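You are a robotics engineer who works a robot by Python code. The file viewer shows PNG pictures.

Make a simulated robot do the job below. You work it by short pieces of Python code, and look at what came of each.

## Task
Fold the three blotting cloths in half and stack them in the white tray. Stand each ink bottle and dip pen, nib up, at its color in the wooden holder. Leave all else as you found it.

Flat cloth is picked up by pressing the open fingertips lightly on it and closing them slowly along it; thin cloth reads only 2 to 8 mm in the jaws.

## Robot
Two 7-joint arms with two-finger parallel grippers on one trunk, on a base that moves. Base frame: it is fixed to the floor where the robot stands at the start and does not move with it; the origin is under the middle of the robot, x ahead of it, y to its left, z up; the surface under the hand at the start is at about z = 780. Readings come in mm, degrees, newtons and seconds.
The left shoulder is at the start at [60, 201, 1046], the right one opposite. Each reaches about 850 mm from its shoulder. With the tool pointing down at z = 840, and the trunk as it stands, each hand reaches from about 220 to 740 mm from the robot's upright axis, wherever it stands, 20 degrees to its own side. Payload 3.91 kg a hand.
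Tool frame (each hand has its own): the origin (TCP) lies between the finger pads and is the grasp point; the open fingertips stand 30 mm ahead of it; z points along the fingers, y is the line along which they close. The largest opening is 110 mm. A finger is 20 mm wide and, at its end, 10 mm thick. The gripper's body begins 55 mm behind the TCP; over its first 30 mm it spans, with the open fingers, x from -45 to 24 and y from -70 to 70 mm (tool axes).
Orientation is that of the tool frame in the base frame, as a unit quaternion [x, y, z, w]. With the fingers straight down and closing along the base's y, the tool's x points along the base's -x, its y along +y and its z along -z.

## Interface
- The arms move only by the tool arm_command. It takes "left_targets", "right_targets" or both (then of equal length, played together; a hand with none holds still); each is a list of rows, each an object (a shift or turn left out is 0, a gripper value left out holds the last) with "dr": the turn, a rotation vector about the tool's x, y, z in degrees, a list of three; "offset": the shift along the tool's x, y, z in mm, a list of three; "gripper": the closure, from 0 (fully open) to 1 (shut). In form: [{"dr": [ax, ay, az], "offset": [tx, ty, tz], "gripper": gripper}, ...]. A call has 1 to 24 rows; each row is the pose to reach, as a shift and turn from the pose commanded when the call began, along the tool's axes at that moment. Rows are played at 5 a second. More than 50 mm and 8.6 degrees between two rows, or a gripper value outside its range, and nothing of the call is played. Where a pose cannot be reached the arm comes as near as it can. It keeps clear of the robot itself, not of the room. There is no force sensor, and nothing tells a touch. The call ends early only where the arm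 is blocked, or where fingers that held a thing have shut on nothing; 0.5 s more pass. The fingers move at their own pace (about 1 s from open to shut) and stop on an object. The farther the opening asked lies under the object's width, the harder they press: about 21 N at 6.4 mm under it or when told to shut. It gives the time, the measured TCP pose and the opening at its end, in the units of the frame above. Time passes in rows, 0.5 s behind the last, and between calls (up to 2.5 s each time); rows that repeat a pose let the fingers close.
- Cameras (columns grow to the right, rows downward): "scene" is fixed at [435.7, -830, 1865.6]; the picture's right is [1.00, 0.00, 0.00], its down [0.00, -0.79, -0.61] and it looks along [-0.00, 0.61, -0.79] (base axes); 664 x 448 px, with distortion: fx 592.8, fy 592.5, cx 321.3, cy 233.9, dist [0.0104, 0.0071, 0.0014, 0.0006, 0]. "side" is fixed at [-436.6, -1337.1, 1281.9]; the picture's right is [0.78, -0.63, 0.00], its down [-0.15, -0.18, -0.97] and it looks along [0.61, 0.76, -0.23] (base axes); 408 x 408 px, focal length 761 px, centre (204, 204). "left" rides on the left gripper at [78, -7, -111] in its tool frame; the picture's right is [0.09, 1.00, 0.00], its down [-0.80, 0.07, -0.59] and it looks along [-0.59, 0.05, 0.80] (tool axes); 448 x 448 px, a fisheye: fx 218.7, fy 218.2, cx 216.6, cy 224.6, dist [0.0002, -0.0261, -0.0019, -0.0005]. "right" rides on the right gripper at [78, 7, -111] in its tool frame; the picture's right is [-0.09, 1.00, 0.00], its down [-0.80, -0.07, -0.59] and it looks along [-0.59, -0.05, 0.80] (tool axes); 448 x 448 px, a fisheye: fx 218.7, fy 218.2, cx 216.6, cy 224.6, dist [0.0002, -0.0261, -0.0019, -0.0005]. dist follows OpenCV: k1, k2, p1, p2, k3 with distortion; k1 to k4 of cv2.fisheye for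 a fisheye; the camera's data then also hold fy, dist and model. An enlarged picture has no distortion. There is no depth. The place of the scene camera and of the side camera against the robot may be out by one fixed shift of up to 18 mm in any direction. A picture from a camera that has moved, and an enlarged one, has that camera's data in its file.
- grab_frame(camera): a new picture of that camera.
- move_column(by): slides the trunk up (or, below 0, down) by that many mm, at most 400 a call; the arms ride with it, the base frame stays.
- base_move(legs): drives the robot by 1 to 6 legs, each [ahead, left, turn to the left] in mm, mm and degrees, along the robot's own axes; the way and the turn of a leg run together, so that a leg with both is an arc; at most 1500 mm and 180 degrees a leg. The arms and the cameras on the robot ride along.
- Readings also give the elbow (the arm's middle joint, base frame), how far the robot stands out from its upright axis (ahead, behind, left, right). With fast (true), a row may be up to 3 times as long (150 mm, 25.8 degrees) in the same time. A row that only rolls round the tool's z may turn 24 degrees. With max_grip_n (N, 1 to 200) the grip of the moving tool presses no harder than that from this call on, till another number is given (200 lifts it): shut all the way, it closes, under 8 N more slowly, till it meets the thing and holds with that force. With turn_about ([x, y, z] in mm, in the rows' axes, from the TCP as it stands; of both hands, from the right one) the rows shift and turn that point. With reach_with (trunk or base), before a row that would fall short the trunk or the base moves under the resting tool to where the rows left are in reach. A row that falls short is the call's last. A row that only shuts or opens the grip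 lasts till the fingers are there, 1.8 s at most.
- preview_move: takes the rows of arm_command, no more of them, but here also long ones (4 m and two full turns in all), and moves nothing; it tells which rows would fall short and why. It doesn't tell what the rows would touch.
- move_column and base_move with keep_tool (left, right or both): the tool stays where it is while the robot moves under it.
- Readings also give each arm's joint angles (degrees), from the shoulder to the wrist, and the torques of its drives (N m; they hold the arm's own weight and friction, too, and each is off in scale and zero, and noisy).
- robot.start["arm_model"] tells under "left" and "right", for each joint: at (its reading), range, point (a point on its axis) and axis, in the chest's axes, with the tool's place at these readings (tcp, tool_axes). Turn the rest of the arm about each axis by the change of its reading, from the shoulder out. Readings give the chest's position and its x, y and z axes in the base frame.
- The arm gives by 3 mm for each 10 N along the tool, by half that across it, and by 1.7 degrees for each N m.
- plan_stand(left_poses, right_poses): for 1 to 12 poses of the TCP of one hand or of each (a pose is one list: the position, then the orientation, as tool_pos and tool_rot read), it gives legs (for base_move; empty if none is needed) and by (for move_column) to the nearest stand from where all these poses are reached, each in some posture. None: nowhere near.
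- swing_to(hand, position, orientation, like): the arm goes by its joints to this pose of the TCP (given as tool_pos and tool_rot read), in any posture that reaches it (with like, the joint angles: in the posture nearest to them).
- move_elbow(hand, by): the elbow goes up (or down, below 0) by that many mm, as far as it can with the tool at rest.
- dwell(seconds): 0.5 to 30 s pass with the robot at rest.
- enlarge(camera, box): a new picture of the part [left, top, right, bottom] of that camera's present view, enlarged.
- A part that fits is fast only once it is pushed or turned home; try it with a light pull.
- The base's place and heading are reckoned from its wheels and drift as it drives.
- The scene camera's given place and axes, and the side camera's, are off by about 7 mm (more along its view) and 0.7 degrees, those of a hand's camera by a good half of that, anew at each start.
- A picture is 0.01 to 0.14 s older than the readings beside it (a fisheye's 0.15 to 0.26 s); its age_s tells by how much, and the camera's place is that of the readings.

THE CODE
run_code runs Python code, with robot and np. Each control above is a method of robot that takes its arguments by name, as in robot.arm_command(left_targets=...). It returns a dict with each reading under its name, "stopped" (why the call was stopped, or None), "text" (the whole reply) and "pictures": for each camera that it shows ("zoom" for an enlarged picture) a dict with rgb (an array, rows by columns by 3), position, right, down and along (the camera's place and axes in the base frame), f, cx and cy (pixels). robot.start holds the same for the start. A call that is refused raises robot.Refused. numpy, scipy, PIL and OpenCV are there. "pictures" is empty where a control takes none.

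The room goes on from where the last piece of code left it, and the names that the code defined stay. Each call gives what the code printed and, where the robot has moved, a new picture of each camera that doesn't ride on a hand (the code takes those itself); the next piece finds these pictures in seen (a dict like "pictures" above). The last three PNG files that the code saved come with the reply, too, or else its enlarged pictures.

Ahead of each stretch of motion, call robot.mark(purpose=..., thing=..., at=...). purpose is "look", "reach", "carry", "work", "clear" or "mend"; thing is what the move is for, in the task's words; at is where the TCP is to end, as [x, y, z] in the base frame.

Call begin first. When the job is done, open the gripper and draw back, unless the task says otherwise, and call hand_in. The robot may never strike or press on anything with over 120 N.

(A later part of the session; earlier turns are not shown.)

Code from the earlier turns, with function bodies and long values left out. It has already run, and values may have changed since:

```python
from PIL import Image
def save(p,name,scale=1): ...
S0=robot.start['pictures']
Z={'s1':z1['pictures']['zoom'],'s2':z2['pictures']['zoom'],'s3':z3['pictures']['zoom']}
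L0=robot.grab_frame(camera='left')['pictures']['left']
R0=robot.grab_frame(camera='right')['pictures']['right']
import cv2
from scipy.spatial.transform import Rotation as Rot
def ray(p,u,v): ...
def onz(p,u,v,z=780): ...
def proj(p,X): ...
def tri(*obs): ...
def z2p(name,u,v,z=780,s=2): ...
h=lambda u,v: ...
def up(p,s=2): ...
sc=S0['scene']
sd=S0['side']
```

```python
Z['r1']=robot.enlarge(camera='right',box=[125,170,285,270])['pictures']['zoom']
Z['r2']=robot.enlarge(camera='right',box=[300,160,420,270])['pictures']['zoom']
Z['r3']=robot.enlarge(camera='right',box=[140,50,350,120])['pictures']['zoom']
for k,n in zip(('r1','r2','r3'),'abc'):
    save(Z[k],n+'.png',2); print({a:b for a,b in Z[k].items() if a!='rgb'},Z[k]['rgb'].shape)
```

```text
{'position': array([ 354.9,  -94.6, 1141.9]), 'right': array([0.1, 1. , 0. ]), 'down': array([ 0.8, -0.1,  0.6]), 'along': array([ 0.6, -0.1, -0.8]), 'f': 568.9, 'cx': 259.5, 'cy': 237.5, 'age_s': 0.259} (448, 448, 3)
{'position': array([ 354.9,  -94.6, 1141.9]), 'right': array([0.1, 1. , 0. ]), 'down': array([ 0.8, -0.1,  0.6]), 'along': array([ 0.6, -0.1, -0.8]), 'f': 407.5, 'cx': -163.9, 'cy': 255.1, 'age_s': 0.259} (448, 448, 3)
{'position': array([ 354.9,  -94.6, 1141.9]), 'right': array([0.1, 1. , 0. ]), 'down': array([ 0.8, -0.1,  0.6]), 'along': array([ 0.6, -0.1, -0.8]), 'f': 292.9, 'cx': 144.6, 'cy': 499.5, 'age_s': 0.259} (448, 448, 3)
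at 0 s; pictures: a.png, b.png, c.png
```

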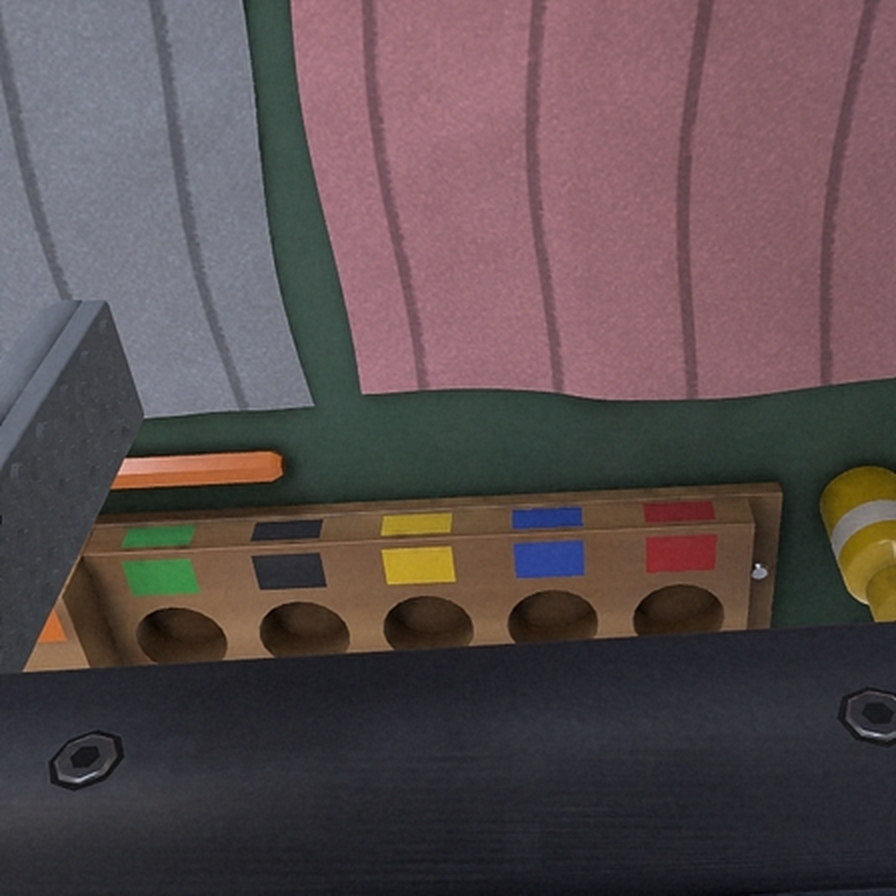

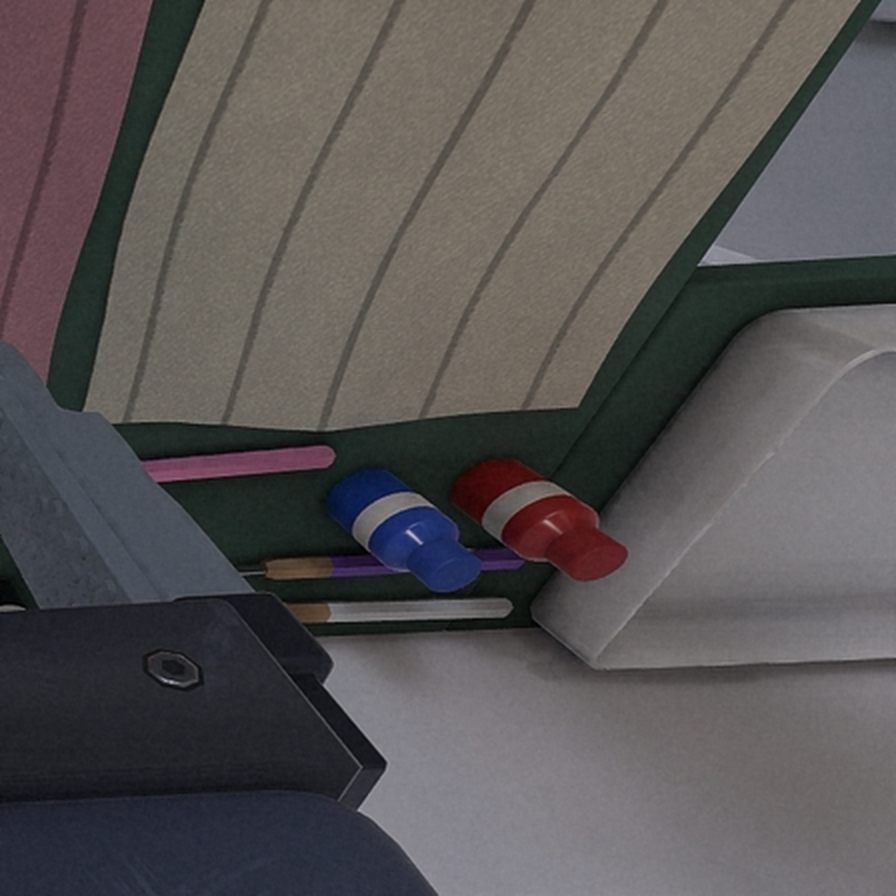

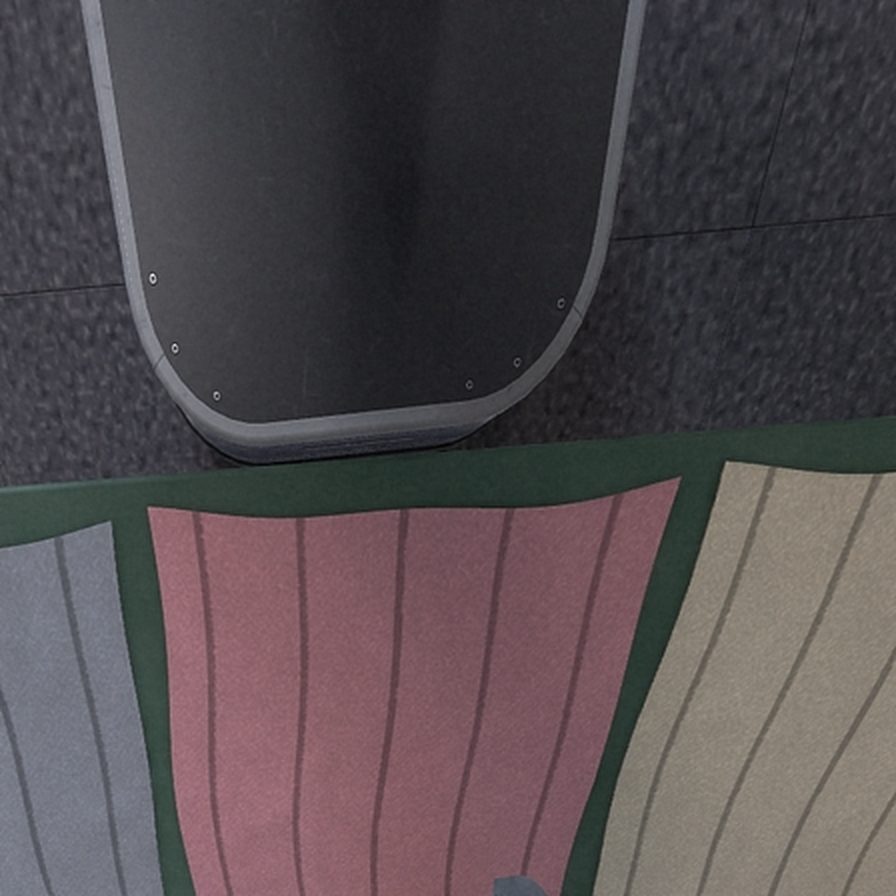

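```python
from scipy.optimize import least_squares
Z['R0']=R0;Z['L0']=L0;Z['sc']=sc;Z['sd']=sd
CAM={k:{'s':'scene','d':'side','r':'right','c':'scene','t':'scene','R':'right','L':'left'}[k[0]] for k in Z}; CAM['sd']='side'
STAND={k:0 for k in Z}
OBS=[]   # (picture, landmark, u, v, sigma px)
FIX={}   # landmark -> (told xyz, stand, sigma)
def ob(pic,name,u,v,s=2,sig=0.8): OBS.append((pic,name,u/s,v/s,sig))
def toolpt(pos,q,t): return np.array(pos)+Rot.from_quat(q).apply(t)
st=robot.start
def fix(name,hand,t,r,stand=0,sig=0.7): FIX[name]=(toolpt(r[hand+'_tool_pos'],r[hand+'_tool_rot'],t),stand,sig)
fix('f0Ro','right',[0,-64.5,29.7],st); ob('sR','f0Ro',663,795); ob('dR','f0Ro',633,749,sig=1.5)
fix('f0Lo','left',[0,-64.5,29.7],st); ob('sL','f0Lo',661,817)
fix('f0Ri','right',[0,55,30],st); ob('dR','f0Ri',277,668)
fix('f0Rj','right',[0,-55,30],st); ob('r1','f0Rj',128,362,sig=2.5)
# cloth corners: n=near f=far, l=+y r=-y
for n,q in zip(('g_nl','g_fl','g_fr','g_nr'),[(309,84),(995,111),(1021,777),(241,741)]): ob('c3',n,*q)
for n,q in zip(('p_nl','p_fl','p_fr','p_nr'),[(382,407),(889,423),(904,853),(338,831)]): ob('c12',n,*q)
for n,q in zip(('b_fl','b_fr','b_nr'),[(866,56),(878,395),(377,378)]): ob('c12',n,*q)
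ob('d1','p_fr',748,673,sig=1.2);ob('d1','p_fl',371,526);ob('d1','p_nr',153,810);ob('d2','g_fr',471,612,sig=1.2);ob('d1','b_fr',333,518,sig=1.2);ob('d1','b_fl',36,402,sig=1.2);ob('d1','g_fl',792,685,sig=1.2)
ob('r1','g_fl',314,407);ob('r1','p_fr',361,394);ob('r2','b_fl',579,407)
ob('r3','g_nl',111,521);ob('r3','p_nr',148,507);ob('r3','p_nl',681,477);ob('r3','b_nr',726,461)
ob('R0','g_nr',993-896,226,sig=1);ob('R0','g_fr',1053-896,434,sig=1)
ob('L0','b_nr',30,331,sig=1);ob('L0','b_nl',246,323,sig=1);ob('R0','b_nl',1729-896,222,sig=1)
# top labels of the bottle row
for n,a,b in [('red',(274.5,77.5),(681,553)),('blue',(281.5,147.5),(549,559)),('yellow',(288.5,221.5),(419,565)),('black',(295.5,298.5),(290,571)),('green',(303,380),(161,577))]:
    ob('s2','lab_'+n,*a,s=1); ob('r1','lab_'+n,*b)
ob('d1','lab_red',686,511);ob('d1','lab_blue',769,539);ob('d2','lab_yellow',39,305);ob('d2','lab_black',132,336);ob('d2','lab_green',224,369,sig=1.5)
for n,a in [('red',(333,79)),('blue',(341,149.5)),('yellow',(350,222.5)),('black',(358.5,300))]: ob('s2','hole_'+n,*a,s=1)
ob('d1','hole_red',753,497);ob('d2','hole_yellow',109,292);ob('d2','hole_black',201,321)
ob('r1','hole_red',678,613,sig=1.5);ob('r1','hole_blue',553,619,sig=1.5);ob('r1','hole_yellow',428,625,sig=1.5);ob('r1','hole_black',305,631,sig=1.5)
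for n,a,b in [('red',(266.5,58),(140,252)),('blue',(276,113),(224,275)),('green',(350,220),(464,306)),('black',(385,294),(602,330)),('yellow',(309.5,344),(564,372))]:
    ob('s1','cap_'+n,*a,s=1); ob('d1','cap_'+n,*b)
ob('r2','cap_red',597,561,sig=1.2);ob('r2','cap_blue',451,573,sig=1.2)
for n,a,b in [('orange',(385,121),(389,317)),('white',(393,185),(465,341)),('purple',(400.5,251),(542,365)),('pink',(409,320),(621,389))]:
    ob('s3','hole_'+n,*a,s=1); ob('d2','hole_'+n,*b)
ONTAB=set(n for _,n,*_ in OBS if n[:2] in('g_','p_','b_'))
CI={'scene':0,'side':6,'left':12,'right':18}
NST=1
def Tstand(P,k):
    if k==0: return np.eye(3),np.zeros(3)
    a=P[28+3*(k-1):31+3*(k-1)]; R=Rot.from_euler('z',a[2],degrees=True).as_matrix(); c=np.array([500,0,0.])
    return R,c-R@c+np.array([a[0],a[1],0])
def corr(p,cam,P,k=0):
    a=P[CI[cam]:CI[cam]+6]; M=np.array([p['right'],p['down'],p['along']],float).T
    pos=np.array(p['position'],float)+M@a[:3]; M=M@Rot.from_rotvec(np.radians(a[3:])).as_matrix()
    if cam in('scene','side'): pos=pos+P[24:27]
    else:
        R,t=Tstand(P,k); pos=R@pos+t; M=R@M
    q=dict(p); q.update(position=pos,right=M[:,0],down=M[:,1],along=M[:,2]); return q
LM={}; PP=np.zeros(28); PP[27]=781
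EXTRA=[]
def BA(verbose=True):
    global PP,LM
    n0=28+3*(NST-1)
    if len(PP)<n0: PP=np.r_[PP,np.zeros(n0-len(PP))]
    names=sorted(set(o[1] for o in OBS)); idx={n:i for i,n in enumerate(names)}
    X0=[]
    for n in names:
        if n in LM: X0.append(LM[n])
        elif n in FIX: X0.append(FIX[n][0])
        else:
            oo=[(corr(Z[o[0]],CAM[o[0]],PP,STAND[o[0]]),o[2],o[3]) for o in OBS if o[1]==n]
            X0.append(tri(*oo)[0] if len(oo)>1 else onz(*oo[0],790))
    pics=sorted(set(o[0] for o in OBS))
    def res(x):
        P=x[:n0];X=x[n0:].reshape(-1,3);C={k:corr(Z[k],CAM[k],P,STAND[k]) for k in pics};r=[]
        for k,n,u,v,s in OBS: r+=list((proj(C[k],X[idx[n]])-[u,v])/s)
        for n in names:
            if n in FIX:
                R,t=Tstand(P,FIX[n][1]); r+=list((X[idx[n]]-(R@FIX[n][0]+t))/FIX[n][2])
            if n in ONTAB: r.append((X[idx[n]][2]-P[27])/0.4)
        r+=list(P[:24]/np.array([4,4,7,.5,.5,.5]*2+[2.3,2.3,3.5,.3,.3,.3]*2))+list(P[24:27]/10)+[(P[27]-781)/10]
        r+=list(P[28:]/np.tile([15,15,1.5],NST-1))
        for f in EXTRA: r+=list(f(P,lambda n:X[idx[n]]))
        return np.array(r)
    s=least_squares(res,np.r_[PP,np.ravel(X0)],loss='soft_l1',f_scale=2.0,x_scale='jac')
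    PP=s.x[:n0]; LM=dict(zip(names,s.x[n0:].reshape(-1,3)))
    cov=np.linalg.inv(s.jac.T@s.jac); sdv=np.sqrt(np.diag(cov)); global LSD; LSD=dict(zip(names,sdv[n0:].reshape(-1,3)))
    r=s.fun[:2*len(OBS)].reshape(-1,2)
    if verbose:
        with np.printoptions(precision=2):
            for c in CI: print(c,PP[CI[c]:CI[c]+6])
            print('shift',PP[24:27],'cloth z',PP[27].round(1),'+-',sdv[27].round(1),'stands',PP[28:].reshape(-1,3),'rms',r.std().round(2))
        for o,e in zip(OBS,r):
            if np.abs(e).max()>2.5: print('  big',o[:2],e)
def C(k): return corr(Z[k],CAM[k],PP,STAND[k])
BA()
for n in LM: print(n,LM[n],LSD[n])
```

```text
scene [ 0.74  0.13 -8.37 -0.    0.04  0.33]
side [-0.68  2.67  2.15 -0.24 -0.14  0.15]
left [-1.14 -0.22 -3.09  0.05 -0.24  0.05]
right [ 1.32 -0.31 -2.02  0.09  0.22 -0.36]
shift [ 1.71 -6.89 -5.52] cloth z 780.6 +- 1.2 stands [] rms 0.36
b_fl [591.5 346.  780.6] [1.3 2.2 1.3]
b_fr [581.9  97.7 780.5] [1.3 1.6 1.2]
b_nl [339.  359.1 780.5] [1.9 2.5 1.2]
b_nr [330.5 109.7 780.5] [0.8 1.2 1.2]
cap_black [700.8  68.7 847.2] [1.5 1.6 1.4]
cap_blue [638.2 257.9 847.4] [1.4 2.1 1.5]
cap_green [683.7 142.4 847.2] [1.5 1.8 1.5]
cap_red [636.  322.5 847.3] [1.4 2.3 1.6]
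cap_yellow [642.1  21.  847.5] [1.3 1.4 1.3]
f0Lo [316.  425.5 909.1] [0.7 0.7 0.7]
f0Ri [ 433.   -46.4 1001.1] [0.6 0.7 0.5]
f0Rj [ 433.3 -156.6 1000.9] [0.6 0.6 0.7]
f0Ro [ 433.7 -166.5 1001.3] [0.6 0.6 0.6]
g_fl [ 580.9 -189.7  780.6] [1.2 1.  1.2]
g_fr [ 571.5 -438.5  780.5] [1.4 1.5 1.2]
g_nl [ 328.4 -177.3  780.5] [0.9 0.9 1.2]
g_nr [ 319.  -426.   780.5] [1.2 1.5 1.3]
hole_black [ 675.2 -207.6  804.7] [1.4 1.2 1.4]
hole_blue [ 677.5 -105.1  803.6] [1.5 1.4 1.9]
hole_orange [ 673.4 -304.3  828.6] [1.5 1.3 1.3]
hole_pink [ 671.4 -412.3  828.5] [1.5 1.5 1.4]
hole_purple [ 672.1 -376.3  828.3] [1.5 1.4 1.4]
hole_red [678.3 -54.5 804.6] [1.4 1.2 1.4]
hole_white [ 673.  -340.4  828.3] [1.5 1.3 1.3]
hole_yellow [ 676.6 -156.3  804.3] [1.4 1.1 1.4]
lab_black [ 640.4 -207.   805.5] [1.3 1.1 1.3]
lab_blue [ 642.6 -104.9  805.4] [1.3 1.  1.3]
lab_green [ 639.  -258.1  805.7] [1.3 1.1 1.3]
lab_red [643.6 -53.9 805.3] [1.3 1.  1.3]
lab_yellow [ 641.4 -156.   805.5] [1.3 1.  1.3]
p_fl [586.6  78.6 780.6] [1.3 1.5 1.2]
p_fr [ 576.6 -170.8  780.7] [1.2 1.  1.2]
p_nl [334.2  90.6 780.6] [0.8 1.1 1.3]
p_nr [ 325.1 -158.6  780.7] [0.9 0.9 1.2]
at 0 s; pictures: none, as the robot has not moved
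```

```python
def P2(k,u,v,z=780,s=2): return onz(C(k),u/s,v/s,z)
def T2(*obs): return tri(*[(C(k),u/s,v/s) for k,u,v,s in obs])
Z['d3']=robot.enlarge(camera='side',box=[20,140,150,230])['pictures']['zoom'];CAM['d3']='side';STAND['d3']=0
Z['l1']=robot.enlarge(camera='left',box=[140,130,320,260])['pictures']['zoom'];CAM['l1']='left';STAND['l1']=0
Z['r4']=robot.enlarge(camera='right',box=[380,170,448,265])['pictures']['zoom'];CAM['r4']='right';STAND['r4']=0
save(Z['d3'],'a.png',2);save(Z['l1'],'b.png',2);save(Z['r4'],'c.png',2)
print('table near corner',P2('c3',205,790),'side table',P2('tray',330,185),P2('tray',342,838),P2('tray',1022,848))
print('table far edge',P2('c12',1150,10),P2('c12',1275,860),P2('s3',530,425,s=1),P2('s3',475,50,s=1))
print('tray bottom', P2('tray',400,755),P2('tray',970,762))
for zz in (820,825,830,835,840): print('rim',zz,[P2('tray',*q,z=zz) for q in [(372,97),(912,100),(995,662),(385,657)]])
for n,a,b in [('pink',(233,195),(255,361)),('purple',(317,80),(333,226)),('white',(361,70),(376,217))]:
    print(n,P2('s1',*a,z=788,s=1),P2('s1',*b,z=786,s=1))
print('orange',P2('c3',1061,138,z=788),P2('c3',1095,590,z=786))
```

```text
table near corner [ 308.4 -442.   780. ] side table [536.1 721.4 780. ] [527.6 359.8 780. ] [752. 354. 780.]
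table far edge [753.  383.1 780. ] [ 740.6 -174.4  780. ] [ 735.2 -446.9  780. ] [ 740.  -235.6  780. ]
tray bottom [548.6 400.7 780. ] [739.8 396.3 780. ]
rim 820 [array([549.9, 718.2, 820. ]), array([749.5, 715.3, 820. ]), array([742.6, 399.8, 820. ]), array([541.6, 403.2, 820. ])]
rim 825 [array([549.4, 710.8, 825. ]), array([748. , 707.8, 825. ]), array([741.1, 393.9, 825. ]), array([541.1, 397.2, 825. ])]
rim 830 [array([548.8, 703.3, 830. ]), array([746.5, 700.4, 830. ]), array([739.7, 387.9, 830. ]), array([540.6, 391.3, 830. ])]
rim 835 [array([548.3, 695.8, 835. ]), array([745. , 692.9, 835. ]), array([738.2, 382. , 835. ]), array([540.1, 385.3, 835. ])]
rim 840 [array([547.8, 688.4, 840. ]), array([743.5, 685.5, 840. ]), array([736.8, 376.1, 840. ]), array([539.7, 379.4, 840. ])]
pink [607.8 227.5 788. ] [612.2  57.  786. ]
purple [688.  362.4 788. ] [684.4 195.  786. ]
white [726.3 374.7 788. ] [719.4 204.7 786. ]
orange [ 602.9 -205.5  788. ] [ 600.1 -377.3  786. ]
at 0 s; pictures: a.png, b.png, c.png
```

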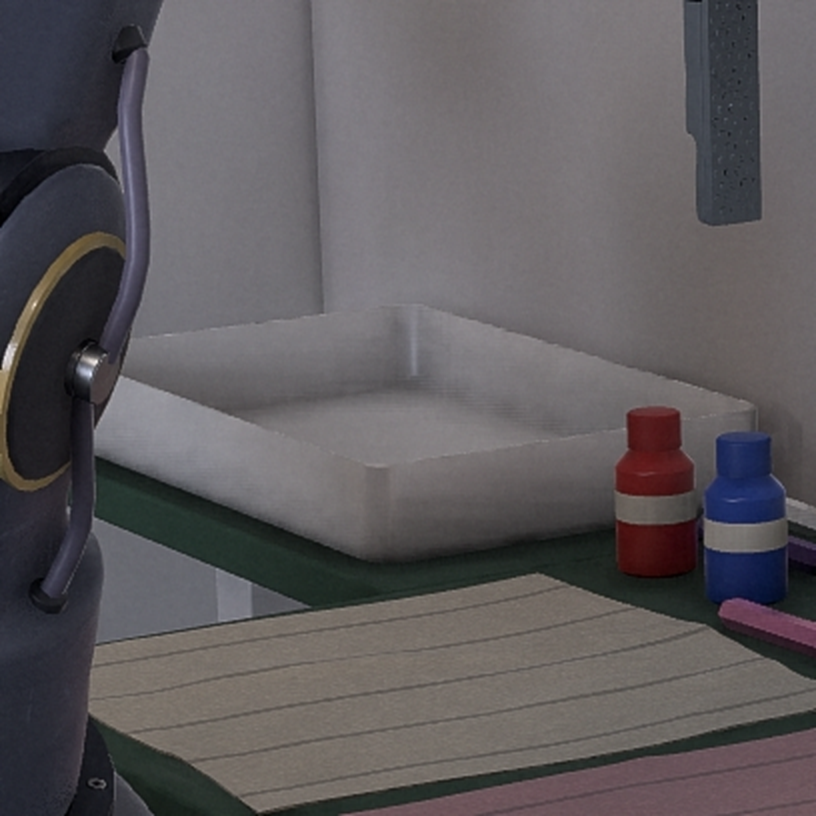

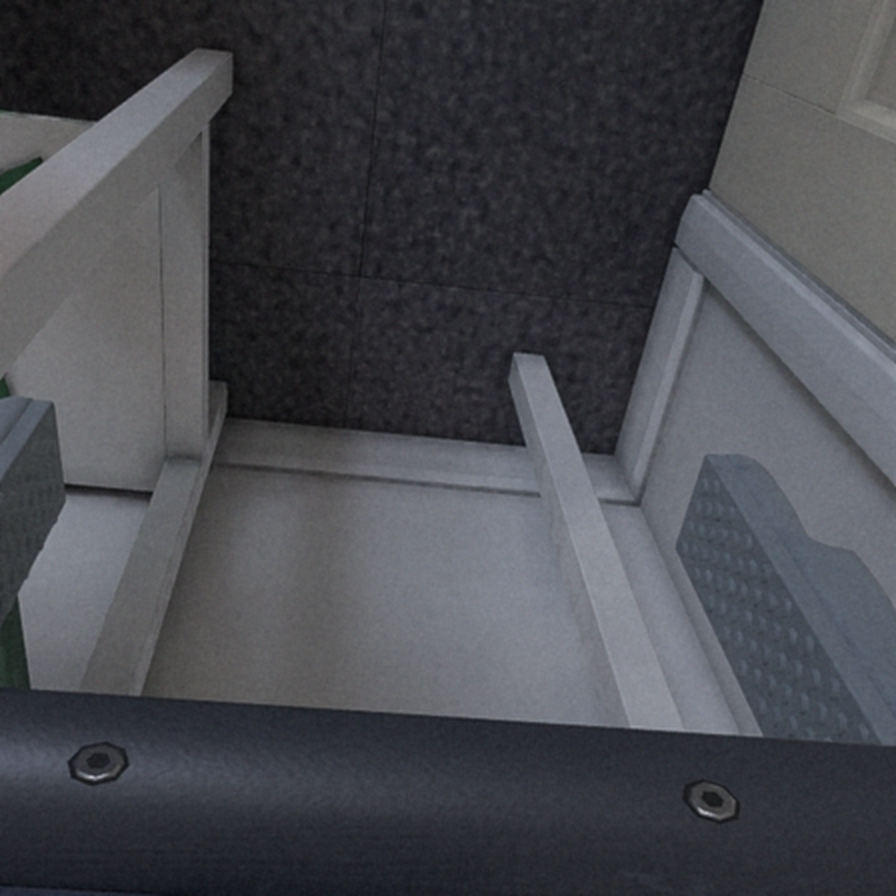

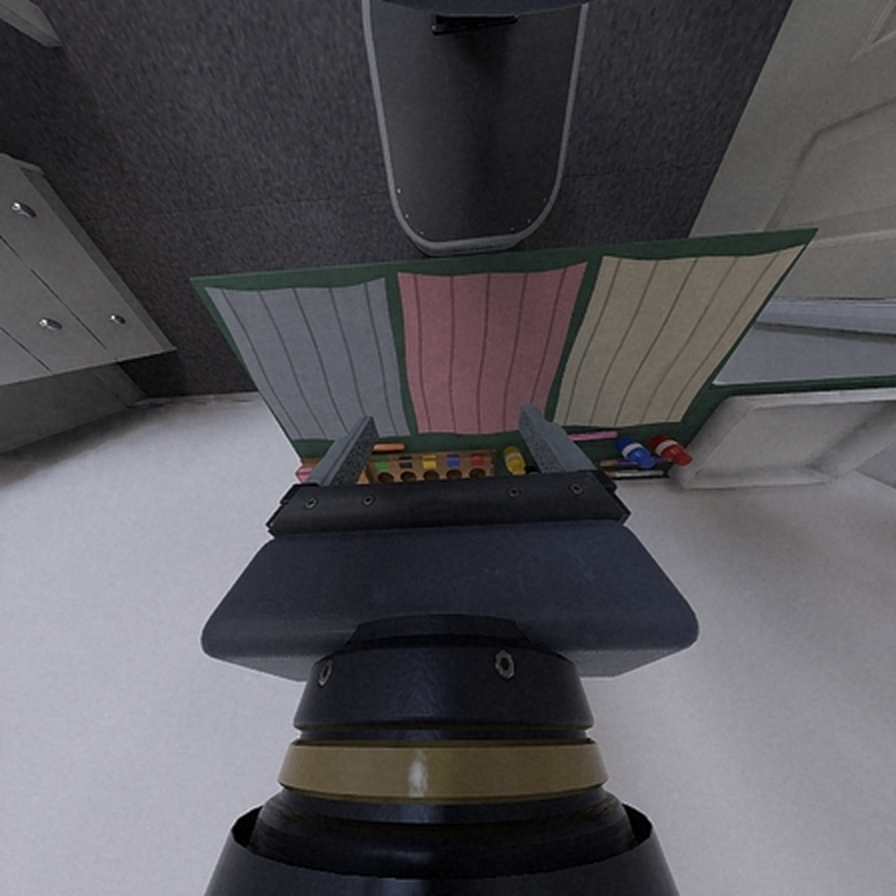

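```python
print('rim near-right corner',T2(('tray',394,651,2),('d3',376,465,2)))
print('rim far-left',T2(('tray',903,106,2),('d3',413,305,2)))
print('rim far-right',T2(('tray',986,657,2),('d3',750,405,2)))
print('floor corner inside tray',T2(('tray',877,193,2),('d3',413,376,2)))
# wall corner line: planes from side and scene
for k,pts in (('d3',[(311,0),(324,310)]),('tray',[(905,0),(891,95)])):
    for u,v in pts:
        o,d=ray(C(k),u/2,v/2); print(k,[ (o+d*(y-o[1])/d[1]) for y in (840,860,880)])
print('baseboard',P2('l1',228,418,0),P2('l1',615,455,0),'top',P2('l1',213,465,80),P2('l1',640,503,80))
print('door',P2('l1',762,0,5),P2('l1',710,188,5),'frame',P2('l1',690,197,0))
print('table leg',P2('l1',195,50,0),P2('l1',232,53,0),P2('l1',226,381,0),'side leg',P2('l1',514,353,0),P2('l1',543,355,0))
print('cabinet',P2('r4',176,350,0),P2('r4',40,170,0))
print('table near edge',P2('r4',192,279),P2('r4',818,229))
```

```text
rim near-right corner (array([544.8, 398.7, 825.3]), [1.0, 1.0])
rim far-left (array([744.7, 707.8, 822.8]), [0.4, 0.4])
rim far-right (array([738.3, 399.7, 823.4]), [1.3, 1.3])
floor corner inside tray (array([739.4, 702.5, 788.6]), [0.3, 0.3])
d3 [array([767.8, 840. , 960.2]), array([778.8, 860. , 957.3]), array([789.8, 880. , 954.4])]
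d3 [array([767.3, 840. , 797.9]), array([778.3, 860. , 793.6]), array([789.3, 880. , 789.2])]
tray [array([765.6, 840. , 781. ]), array([769.4, 860. , 768.1]), array([773.3, 880. , 755.2])]
tray [array([765.7, 840. , 738.5]), array([769.6, 860. , 725.1]), array([773.5, 880. , 711.7])]
baseboard [745.7 346.6   0. ] [754.4 823.6   0. ] top [767.5 339.3  80. ] [774.6 842.   80. ]
door [274.9 847.1   5. ] [440.3 847.4   5. ] frame [451.7 830.9   0. ]
table leg [361.  317.1   0. ] [360.5 352.7   0. ] [698.4 344.5   0. ] side leg [635.5 676.6   0. ] [635.  710.4   0. ]
cabinet [  470.  -1481.3     0. ] [ -101.9 -1462.2     0. ]
table near edge [ 309.3 -437.2  780. ] [326.6 361.9 780. ]
at 0 s; pictures: none, as the robot has not moved
```

```python
from scipy.spatial.transform import Slerp
from scipy.interpolate import PchipInterpolator
def topview(cam,x0,x1,y0,y1,z,res=0.5):
    # rows: x (far at top), cols: y (left at left)
    xs=np.arange(x1,x0,-res); ys=np.arange(y1,y0,-res); X,Y=np.meshgrid(xs,ys,indexing='ij')
    P=np.stack([X,Y,np.full_like(X,z)],-1)-cam['position']
    cx,cy,cz=P@cam['right'],P@cam['down'],P@cam['along']; f=cam['f'];fy=cam.get('fy',f)
    if cam.get('model')=='fisheye':
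        r=np.hypot(cx,cy);th=np.arctan2(r,cz);k=cam['dist'];td=th*(1+k[0]*th**2+k[1]*th**4+k[2]*th**6+k[3]*th**8)
        u=cam['cx']+f*td*cx/r;v=cam['cy']+fy*td*cy/r
    else: u=cam['cx']+f*cx/cz-.5;v=cam['cy']+fy*cy/cz-.5
    return cv2.remap(np.asarray(cam['rgb']),u.astype(np.float32),v.astype(np.float32),cv2.INTER_CUBIC),xs,ys
def clothmid(k,yc,offs=(80,0,-80)):
    im,xs,ys=topview(C(k),310,596,yc-130,yc+130,780.6); im=im.astype(float)
    m=(im[...,0]>0.8*im[...,1])&(im.sum(-1)>150)
    out=[]
    for o in offs:
        j=np.argmin(abs(ys-yc-o)); col=m[:,j-8:j+9].mean(1)>.5; x=xs[col]; out.append((o,x.min(),x.max(),(x.min()+x.max())/2))
    return out
print('grey',clothmid('c3',-311,(110,80,40,0,-40,-80,-110)))
print('pink',clothmid('c12',-43,(110,80,40,0,-40,-80,-110)))
print('beige',clothmid('c12',226,(110,80,40,0,-40,-80,-110)))

CMD={hd:(np.array(st[hd+'_tool_pos'],float),Rot.from_quat(st[hd+'_tool_rot'])) for hd in('left','right')}
GR={'left':0.,'right':0.}
DOWN=Rot.from_quat([0,1,0,0])
def RZ(a): return Rot.from_euler('z',a,degrees=True)
def RY(a): return Rot.from_euler('y',a,degrees=True)
def RX(a): return Rot.from_euler('x',a,degrees=True)
def g(mm): return float(np.clip(1-mm/110,0,1))
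def torows(hd,poses):
    p0,R0_=CMD[hd]; rows=[]
    for p,R,gr in poses:
        rows.append({'offset':[float(x) for x in R0_.inv().apply(np.array(p)-p0)],'dr':[float(x) for x in np.degrees((R0_.inv()*R).as_rotvec())],'gripper':float(gr)})
    return rows
def spline(hd,wps,n,ease=True,start=None,knots=None):
    # wps: list of (pos,R,opening mm or None); smooth curve through them, n rows
    p0,R0_=CMD[hd] if start is None else start[:2]
    P=[p0]+[np.array(w[0],float) for w in wps]; Rs=[R0_]; G=[GR[hd] if start is None else start[2]]
    for w in wps:
        Rs.append(w[1] if w[1] is not None else Rs[-1]); G.append(g(w[2]) if len(w)>2 and w[2] is not None else G[-1])
    if knots is None:
        d=[max(np.linalg.norm(P[i+1]-P[i]),np.degrees((Rs[i].inv()*Rs[i+1]).magnitude())*5.8,1) for i in range(len(wps))]
        s=np.r_[0,np.cumsum(d)]; s/=s[-1]
    else: s=np.array(knots,float)
    t=np.arange(1,n+1)/n
    if ease:
        a=min(0.5,2.5/n); v=1/(1-a)
        t=np.where(t<a,v*t*t/(2*a),np.where(t>1-a,1-v*(1-t)**2/(2*a),v*(t-a/2)))
    t=np.clip(t,0,1)
    pp=PchipInterpolator(s,np.array(P))(t); rr=Slerp(s,Rot.concatenate(Rs))(t); gg=np.interp(t,s,G)
    return [(pp[i],rr[i],gg[i]) for i in range(n)]
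def steps(hd,poses):
    pr=CMD[hd]; m=[0,0]
    for p,R,_ in poses:
        m=[max(m[0],np.linalg.norm(p-pr[0])),max(m[1],np.degrees((pr[1].inv()*R).magnitude()))]; pr=(p,R)
    return np.round(m,1)
def auto(hd,wps,vmax=46,wmax=8.2,**kw):
    for n in range(2,73):
        ps=spline(hd,wps,n,**kw); s=steps(hd,ps)
        if s[0]<=vmax and s[1]<=wmax: return n
def preview(L=None,R=None):
    kw={}
    if L: kw['left_targets']=torows('left',L)
    if R: kw['right_targets']=torows('right',R)
    return robot.preview_move(**kw)['text']
RLp=RZ(-90-2)*DOWN; RRp=RZ(90-2)*DOWN
print(RLp.as_matrix().round(2),RRp.as_matrix().round(2))
Lw=[([400,200,930],RZ(-40)*DOWN,None),([450,-150,880],RLp,50),([452,-231,808],RLp,50)]
Rw=[([440,-250,980],RZ(40)*DOWN,None),([448,-370,880],RRp,50),([447,-391,808],RRp,50)]
print(auto('left',Lw),auto('right',Rw))
print(preview(spline('left',Lw,22),spline('right',Rw,22)))
def pose(p,R): return [float(x) for x in p]+[float(x) for x in R.as_quat()]
for tl in (25,35):
    Lp=[pose([712,633,930],RY(-tl)*RLp),pose([590,633,820],RY(-tl)*RLp)]
    Rp=[pose([712,473,930],RY(-tl)*RRp),pose([590,473,820],RY(-tl)*RRp)]
    print(tl,(RY(-tl)*RLp).apply([0,0,1]),robot.plan_stand(left_poses=Lp,right_poses=Rp)['text'])
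```

```text
grey [(110, np.float64(331.5), np.float64(581.0), np.float64(456.25)), (80, np.float64(334.0), np.float64(580.0), np.float64(457.0)), (40, np.float64(332.0), np.float64(582.0), np.float64(457.0)), (0, np.float64(329.5), np.float64(596.0), np.float64(462.75)), (-40, np.float64(329.0), np.float64(579.0), np.float64(454.0)), (-80, np.float64(324.5), np.float64(573.0), np.float64(448.75)), (-110, np.float64(319.5), np.float64(571.5), np.float64(445.5))]
pink [(110, np.float64(336.5), np.float64(586.0), np.float64(461.25)), (80, np.float64(339.5), np.float64(585.5), np.float64(462.5)), (40, np.float64(313.5), np.float64(587.5), np.float64(450.5)), (0, np.float64(335.0), np.float64(589.5), np.float64(462.25)), (-40, np.float64(311.0), np.float64(584.5), np.float64(447.75)), (-80, np.float64(315.0), np.float64(578.5), np.float64(446.75)), (-110, np.float64(325.0), np.float64(577.0), np.float64(451.0))]
beige [(110, np.float64(311.5), np.float64(591.5), np.float64(451.5)), (80, np.float64(468.5), np.float64(591.0), np.float64(529.75)), (40, np.float64(310.5), np.float64(593.0), np.float64(451.75)), (0, np.float64(310.5), np.float64(595.0), np.float64(452.75)), (-40, np.float64(310.5), np.float64(590.5), np.float64(450.5)), (-80, np.float64(310.5), np.float64(584.0), np.float64(447.25)), (-110, np.float64(330.5), np.float64(582.5), np.float64(456.5))]
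[[ 0.  1.  0.]
 [ 1. -0.  0.]
 [ 0.  0. -1.]] [[-0. -1.  0.]
 [-1.  0.  0.]
 [-0.  0. -1.]]
20 15
every row is in reach
25 [ 0.4 -0.  -0.9] legs: [[75.0, 525.0, 0.0]]
by: 0.0
35 [ 0.6 -0.  -0.8] legs: [[75.0, 525.0, 0.0]]
by: 0.0
at 0 s; pictures: scene, side
```

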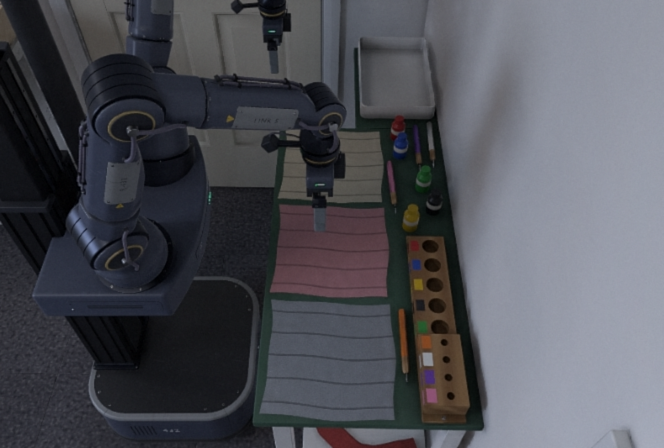

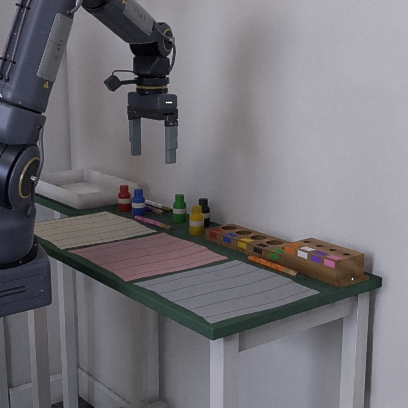

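```python
for sh in ([0,400],[0,440],[20,440]):
  for tl in (25,35):
    s=np.array(sh+[0.])
    Lp=[(np.array([470,633,980])-s,RLp,1),(np.array([705,633,930])-s,RY(-tl)*RLp,1),(np.array([660,633,850])-s,RY(-tl)*RLp,1),(np.array([590,633,820])-s,RY(-tl)*RLp,1)]
    Rp=[(p-[0,160,0],R*RZ(180),1) for p,R,_ in Lp]
    print(sh,tl,preview(Lp,Rp))
```

```text
[0, 400] 25 every row is in reach
[0, 400] 35 every row is in reach
[0, 440] 25 every row is in reach
[0, 440] 35 every row is in reach
[20, 440] 25 every row is in reach
[20, 440] 35 every row is in reach
at 0 s; pictures: scene, side
```

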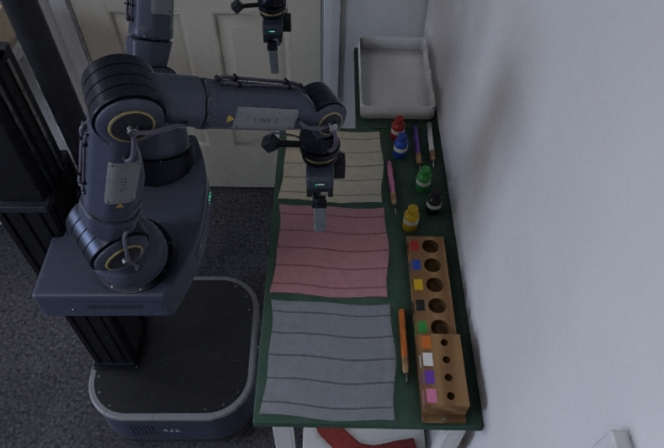

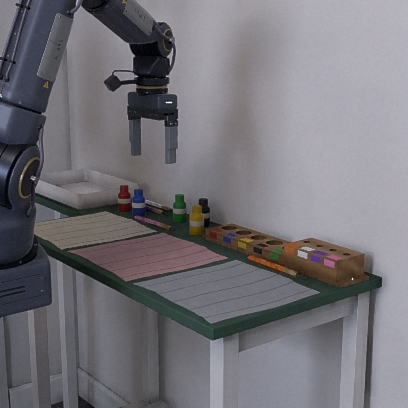

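```python
LAST={'r':st}
def status(r):
    LAST['r']=r
    print('t',r['time'],'stopped',r['stopped'],'base',r['robot x, y, heading'],'chest z',r['chest position'][2])
    for hd in('left','right'):
        p=np.array(r[hd+'_tool_pos']); R=Rot.from_quat(r[hd+'_tool_rot'])
        print(' ',hd,p,'err',p-CMD[hd][0],'rot err',np.degrees((R*CMD[hd][1].inv()).as_rotvec()),'open',r[hd+'_opening'],'elbow',r[hd+'_elbow'],'\n     q',r[hd+'_joint angles'],'tau',r[hd+'_joint torques'])
def resync(r,hands=('left','right')):
    for hd in hands: CMD[hd]=(np.array(r[hd+'_tool_pos'],float),Rot.from_quat(r[hd+'_tool_rot']))
def go(L=None,R=None,quiet=False,**kw):
    n=len(L or R)
    for i in range(0,n,24):
        a={}
        if L: a['left_targets']=torows('left',L[i:i+24])
        if R: a['right_targets']=torows('right',R[i:i+24])
        r=robot.arm_command(**a,**kw)
        for hd,ps in(('left',L),('right',R)):
            if ps:
                q=ps[i:i+24][-1]; CMD[hd]=(np.array(q[0],float),q[1]); GR[hd]=q[2]
        if r['stopped']:
            print('STOPPED',r['text']); break
    LAST['r']=r
    if not quiet: status(r)
    return r
CURST=0
def zoom(key,cam,box):
    Z[key]=robot.enlarge(camera=cam,box=[int(b) for b in box])['pictures']['zoom'];CAM[key]=cam;STAND[key]=CURST; return Z[key]
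def frame(key,cam):
    Z[key]=robot.grab_frame(camera=cam)['pictures'][cam];CAM[key]=cam;STAND[key]=CURST; return Z[key]
def side_by_side(keys,name,s=2):
    ims=[up(Z[k],s) for k in keys]; im=Image.new('RGB',(sum(i.width for i in ims),max(i.height for i in ims))); x=0
    for i in ims: im.paste(i,(x,0)); x+=i.width
    im.save(name)
RLp=RZ(-90-2.8)*DOWN; RRp=RZ(90-2.8)*DOWN
Lw=[([400,200,925],RZ(-40)*DOWN,None),([452,-170,880],RLp,50),([457,-231,835],RLp,50)]
Rw=[([440,-250,980],RZ(40)*DOWN,None),([448,-370,890],RRp,50),([448.8,-391,835],RRp,50)]
L=spline('left',Lw,22);R=spline('right',Rw,22)
print(steps('left',L),steps('right',R),min(np.linalg.norm(a[0]-b[0]) for a,b in zip(L,R)))
robot.mark(purpose='reach',thing='grey blotting cloth',at=[457,-231,808])
r=go(L,R)
frame('L1','left');frame('R1','right');side_by_side(['L1','R1'],'a.png')
```

```text
[40.2  5.4] [27.  5.] 160.20998720429387
t 5.5 stopped None base [-0.2, 2.4, 0.1] chest z 1046.1
  left [ 456.3 -231.6  835.4] err [-0.7 -0.6  0.4] rot err [ 0.1 -0.2  0. ] open 49.9 elbow [335.0, 36.0, 1153.0] 
     q [-35.0, 82.6, 25.5, 52.1, -43.9, 69.0, -26.6] tau [-5.09, -19.67, 3.51, -4.49, -0.1, 0.0, -0.05]
  right [ 448.1 -391.4  835.4] err [-0.7 -0.4  0.4] rot err [0.  0.2 0. ] open 50.3 elbow [248.0, -356.0, 1281.0] 
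     q [19.0, 36.1, -7.9, 97.3, -21.2, 40.1, -96.9] tau [-5.02, -12.26, 0.92, -2.76, -0.12, -0.09, -0.04]
at 6 s; pictures: scene, side, a.png
```

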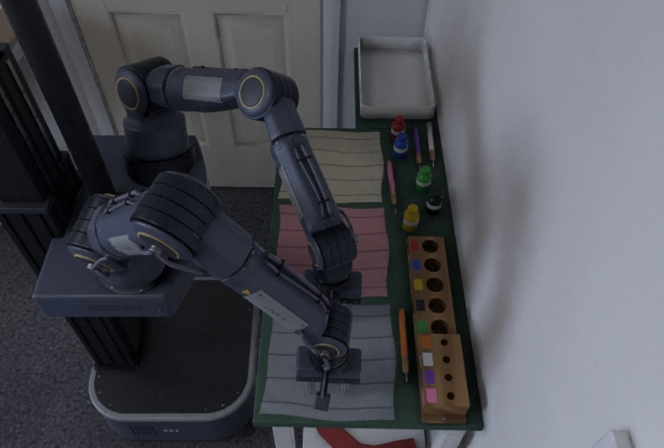

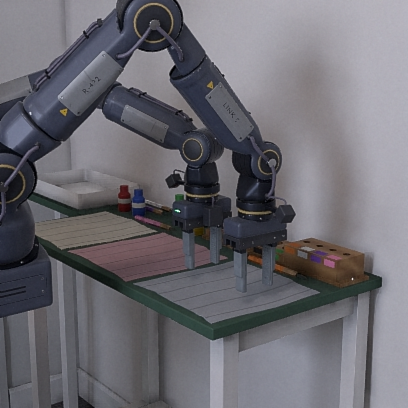

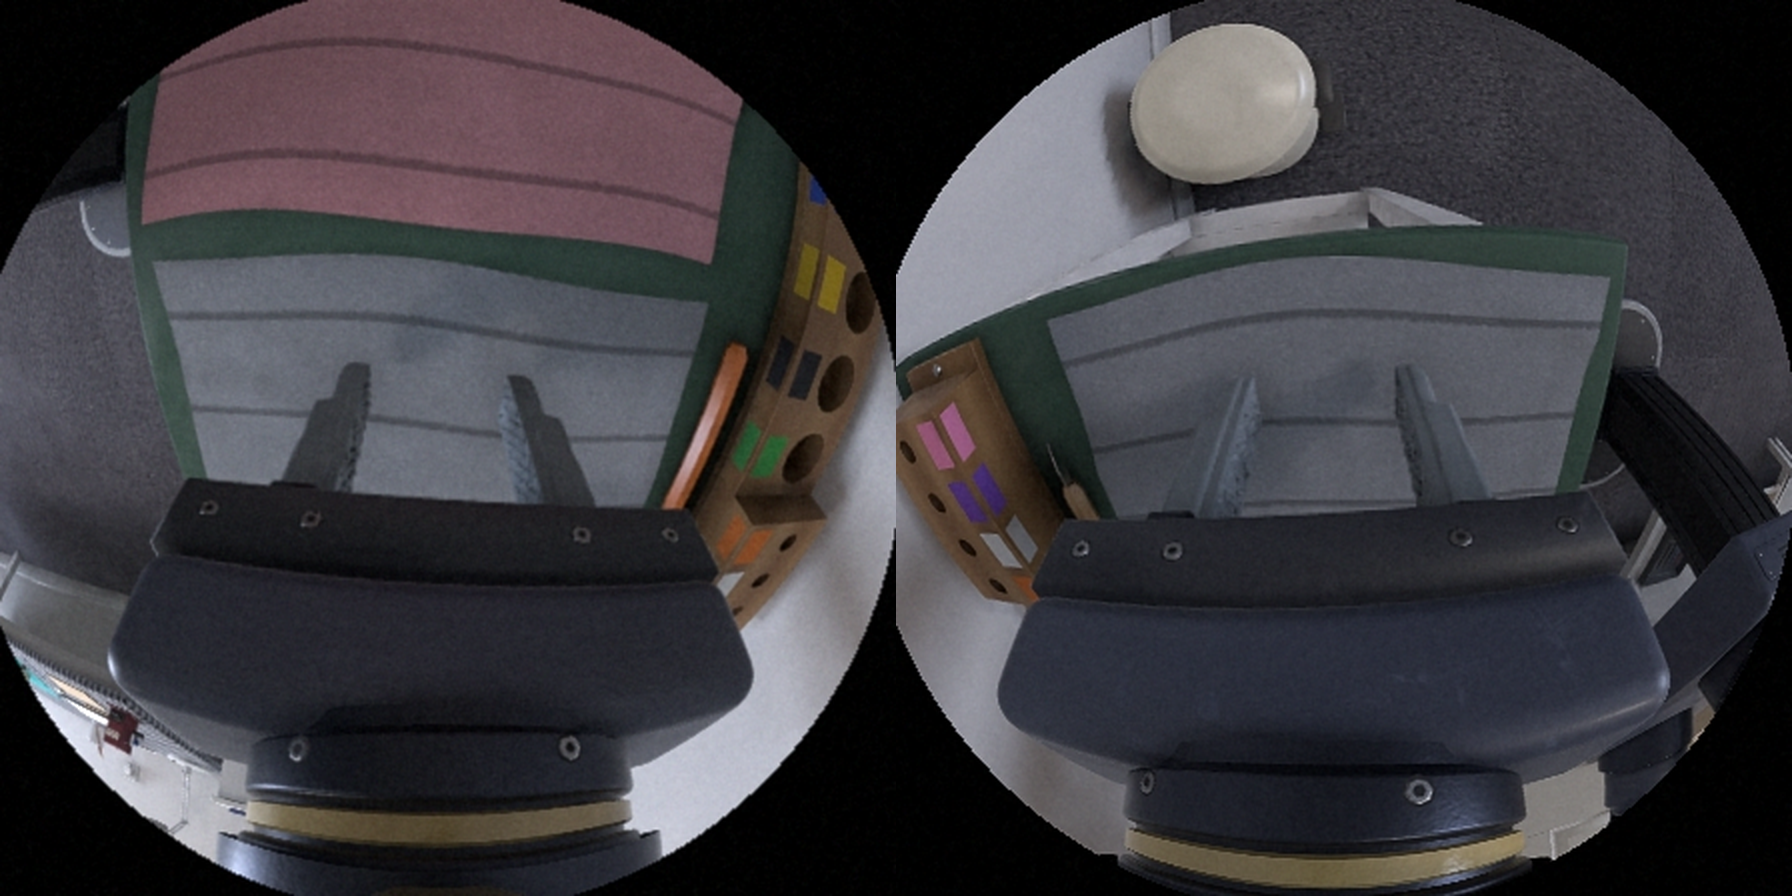

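```python
r1_=r
zoom('l2','left',[320,110,420,300]);zoom('l3','left',[55,90,200,220]);zoom('r5','right',[10,150,110,290]);zoom('r6','right',[240,110,375,230])
zoom('d4','side',[170,200,300,310]);zoom('s4','scene',[255,25,465,205]);zoom('s5','scene',[270,330,420,430])
side_by_side(['l2','l3'],'a.png');side_by_side(['r5','r6'],'b.png');side_by_side(['d4'],'c.png',3)
```

```text
at 6 s; pictures: a.png, b.png, c.png
```

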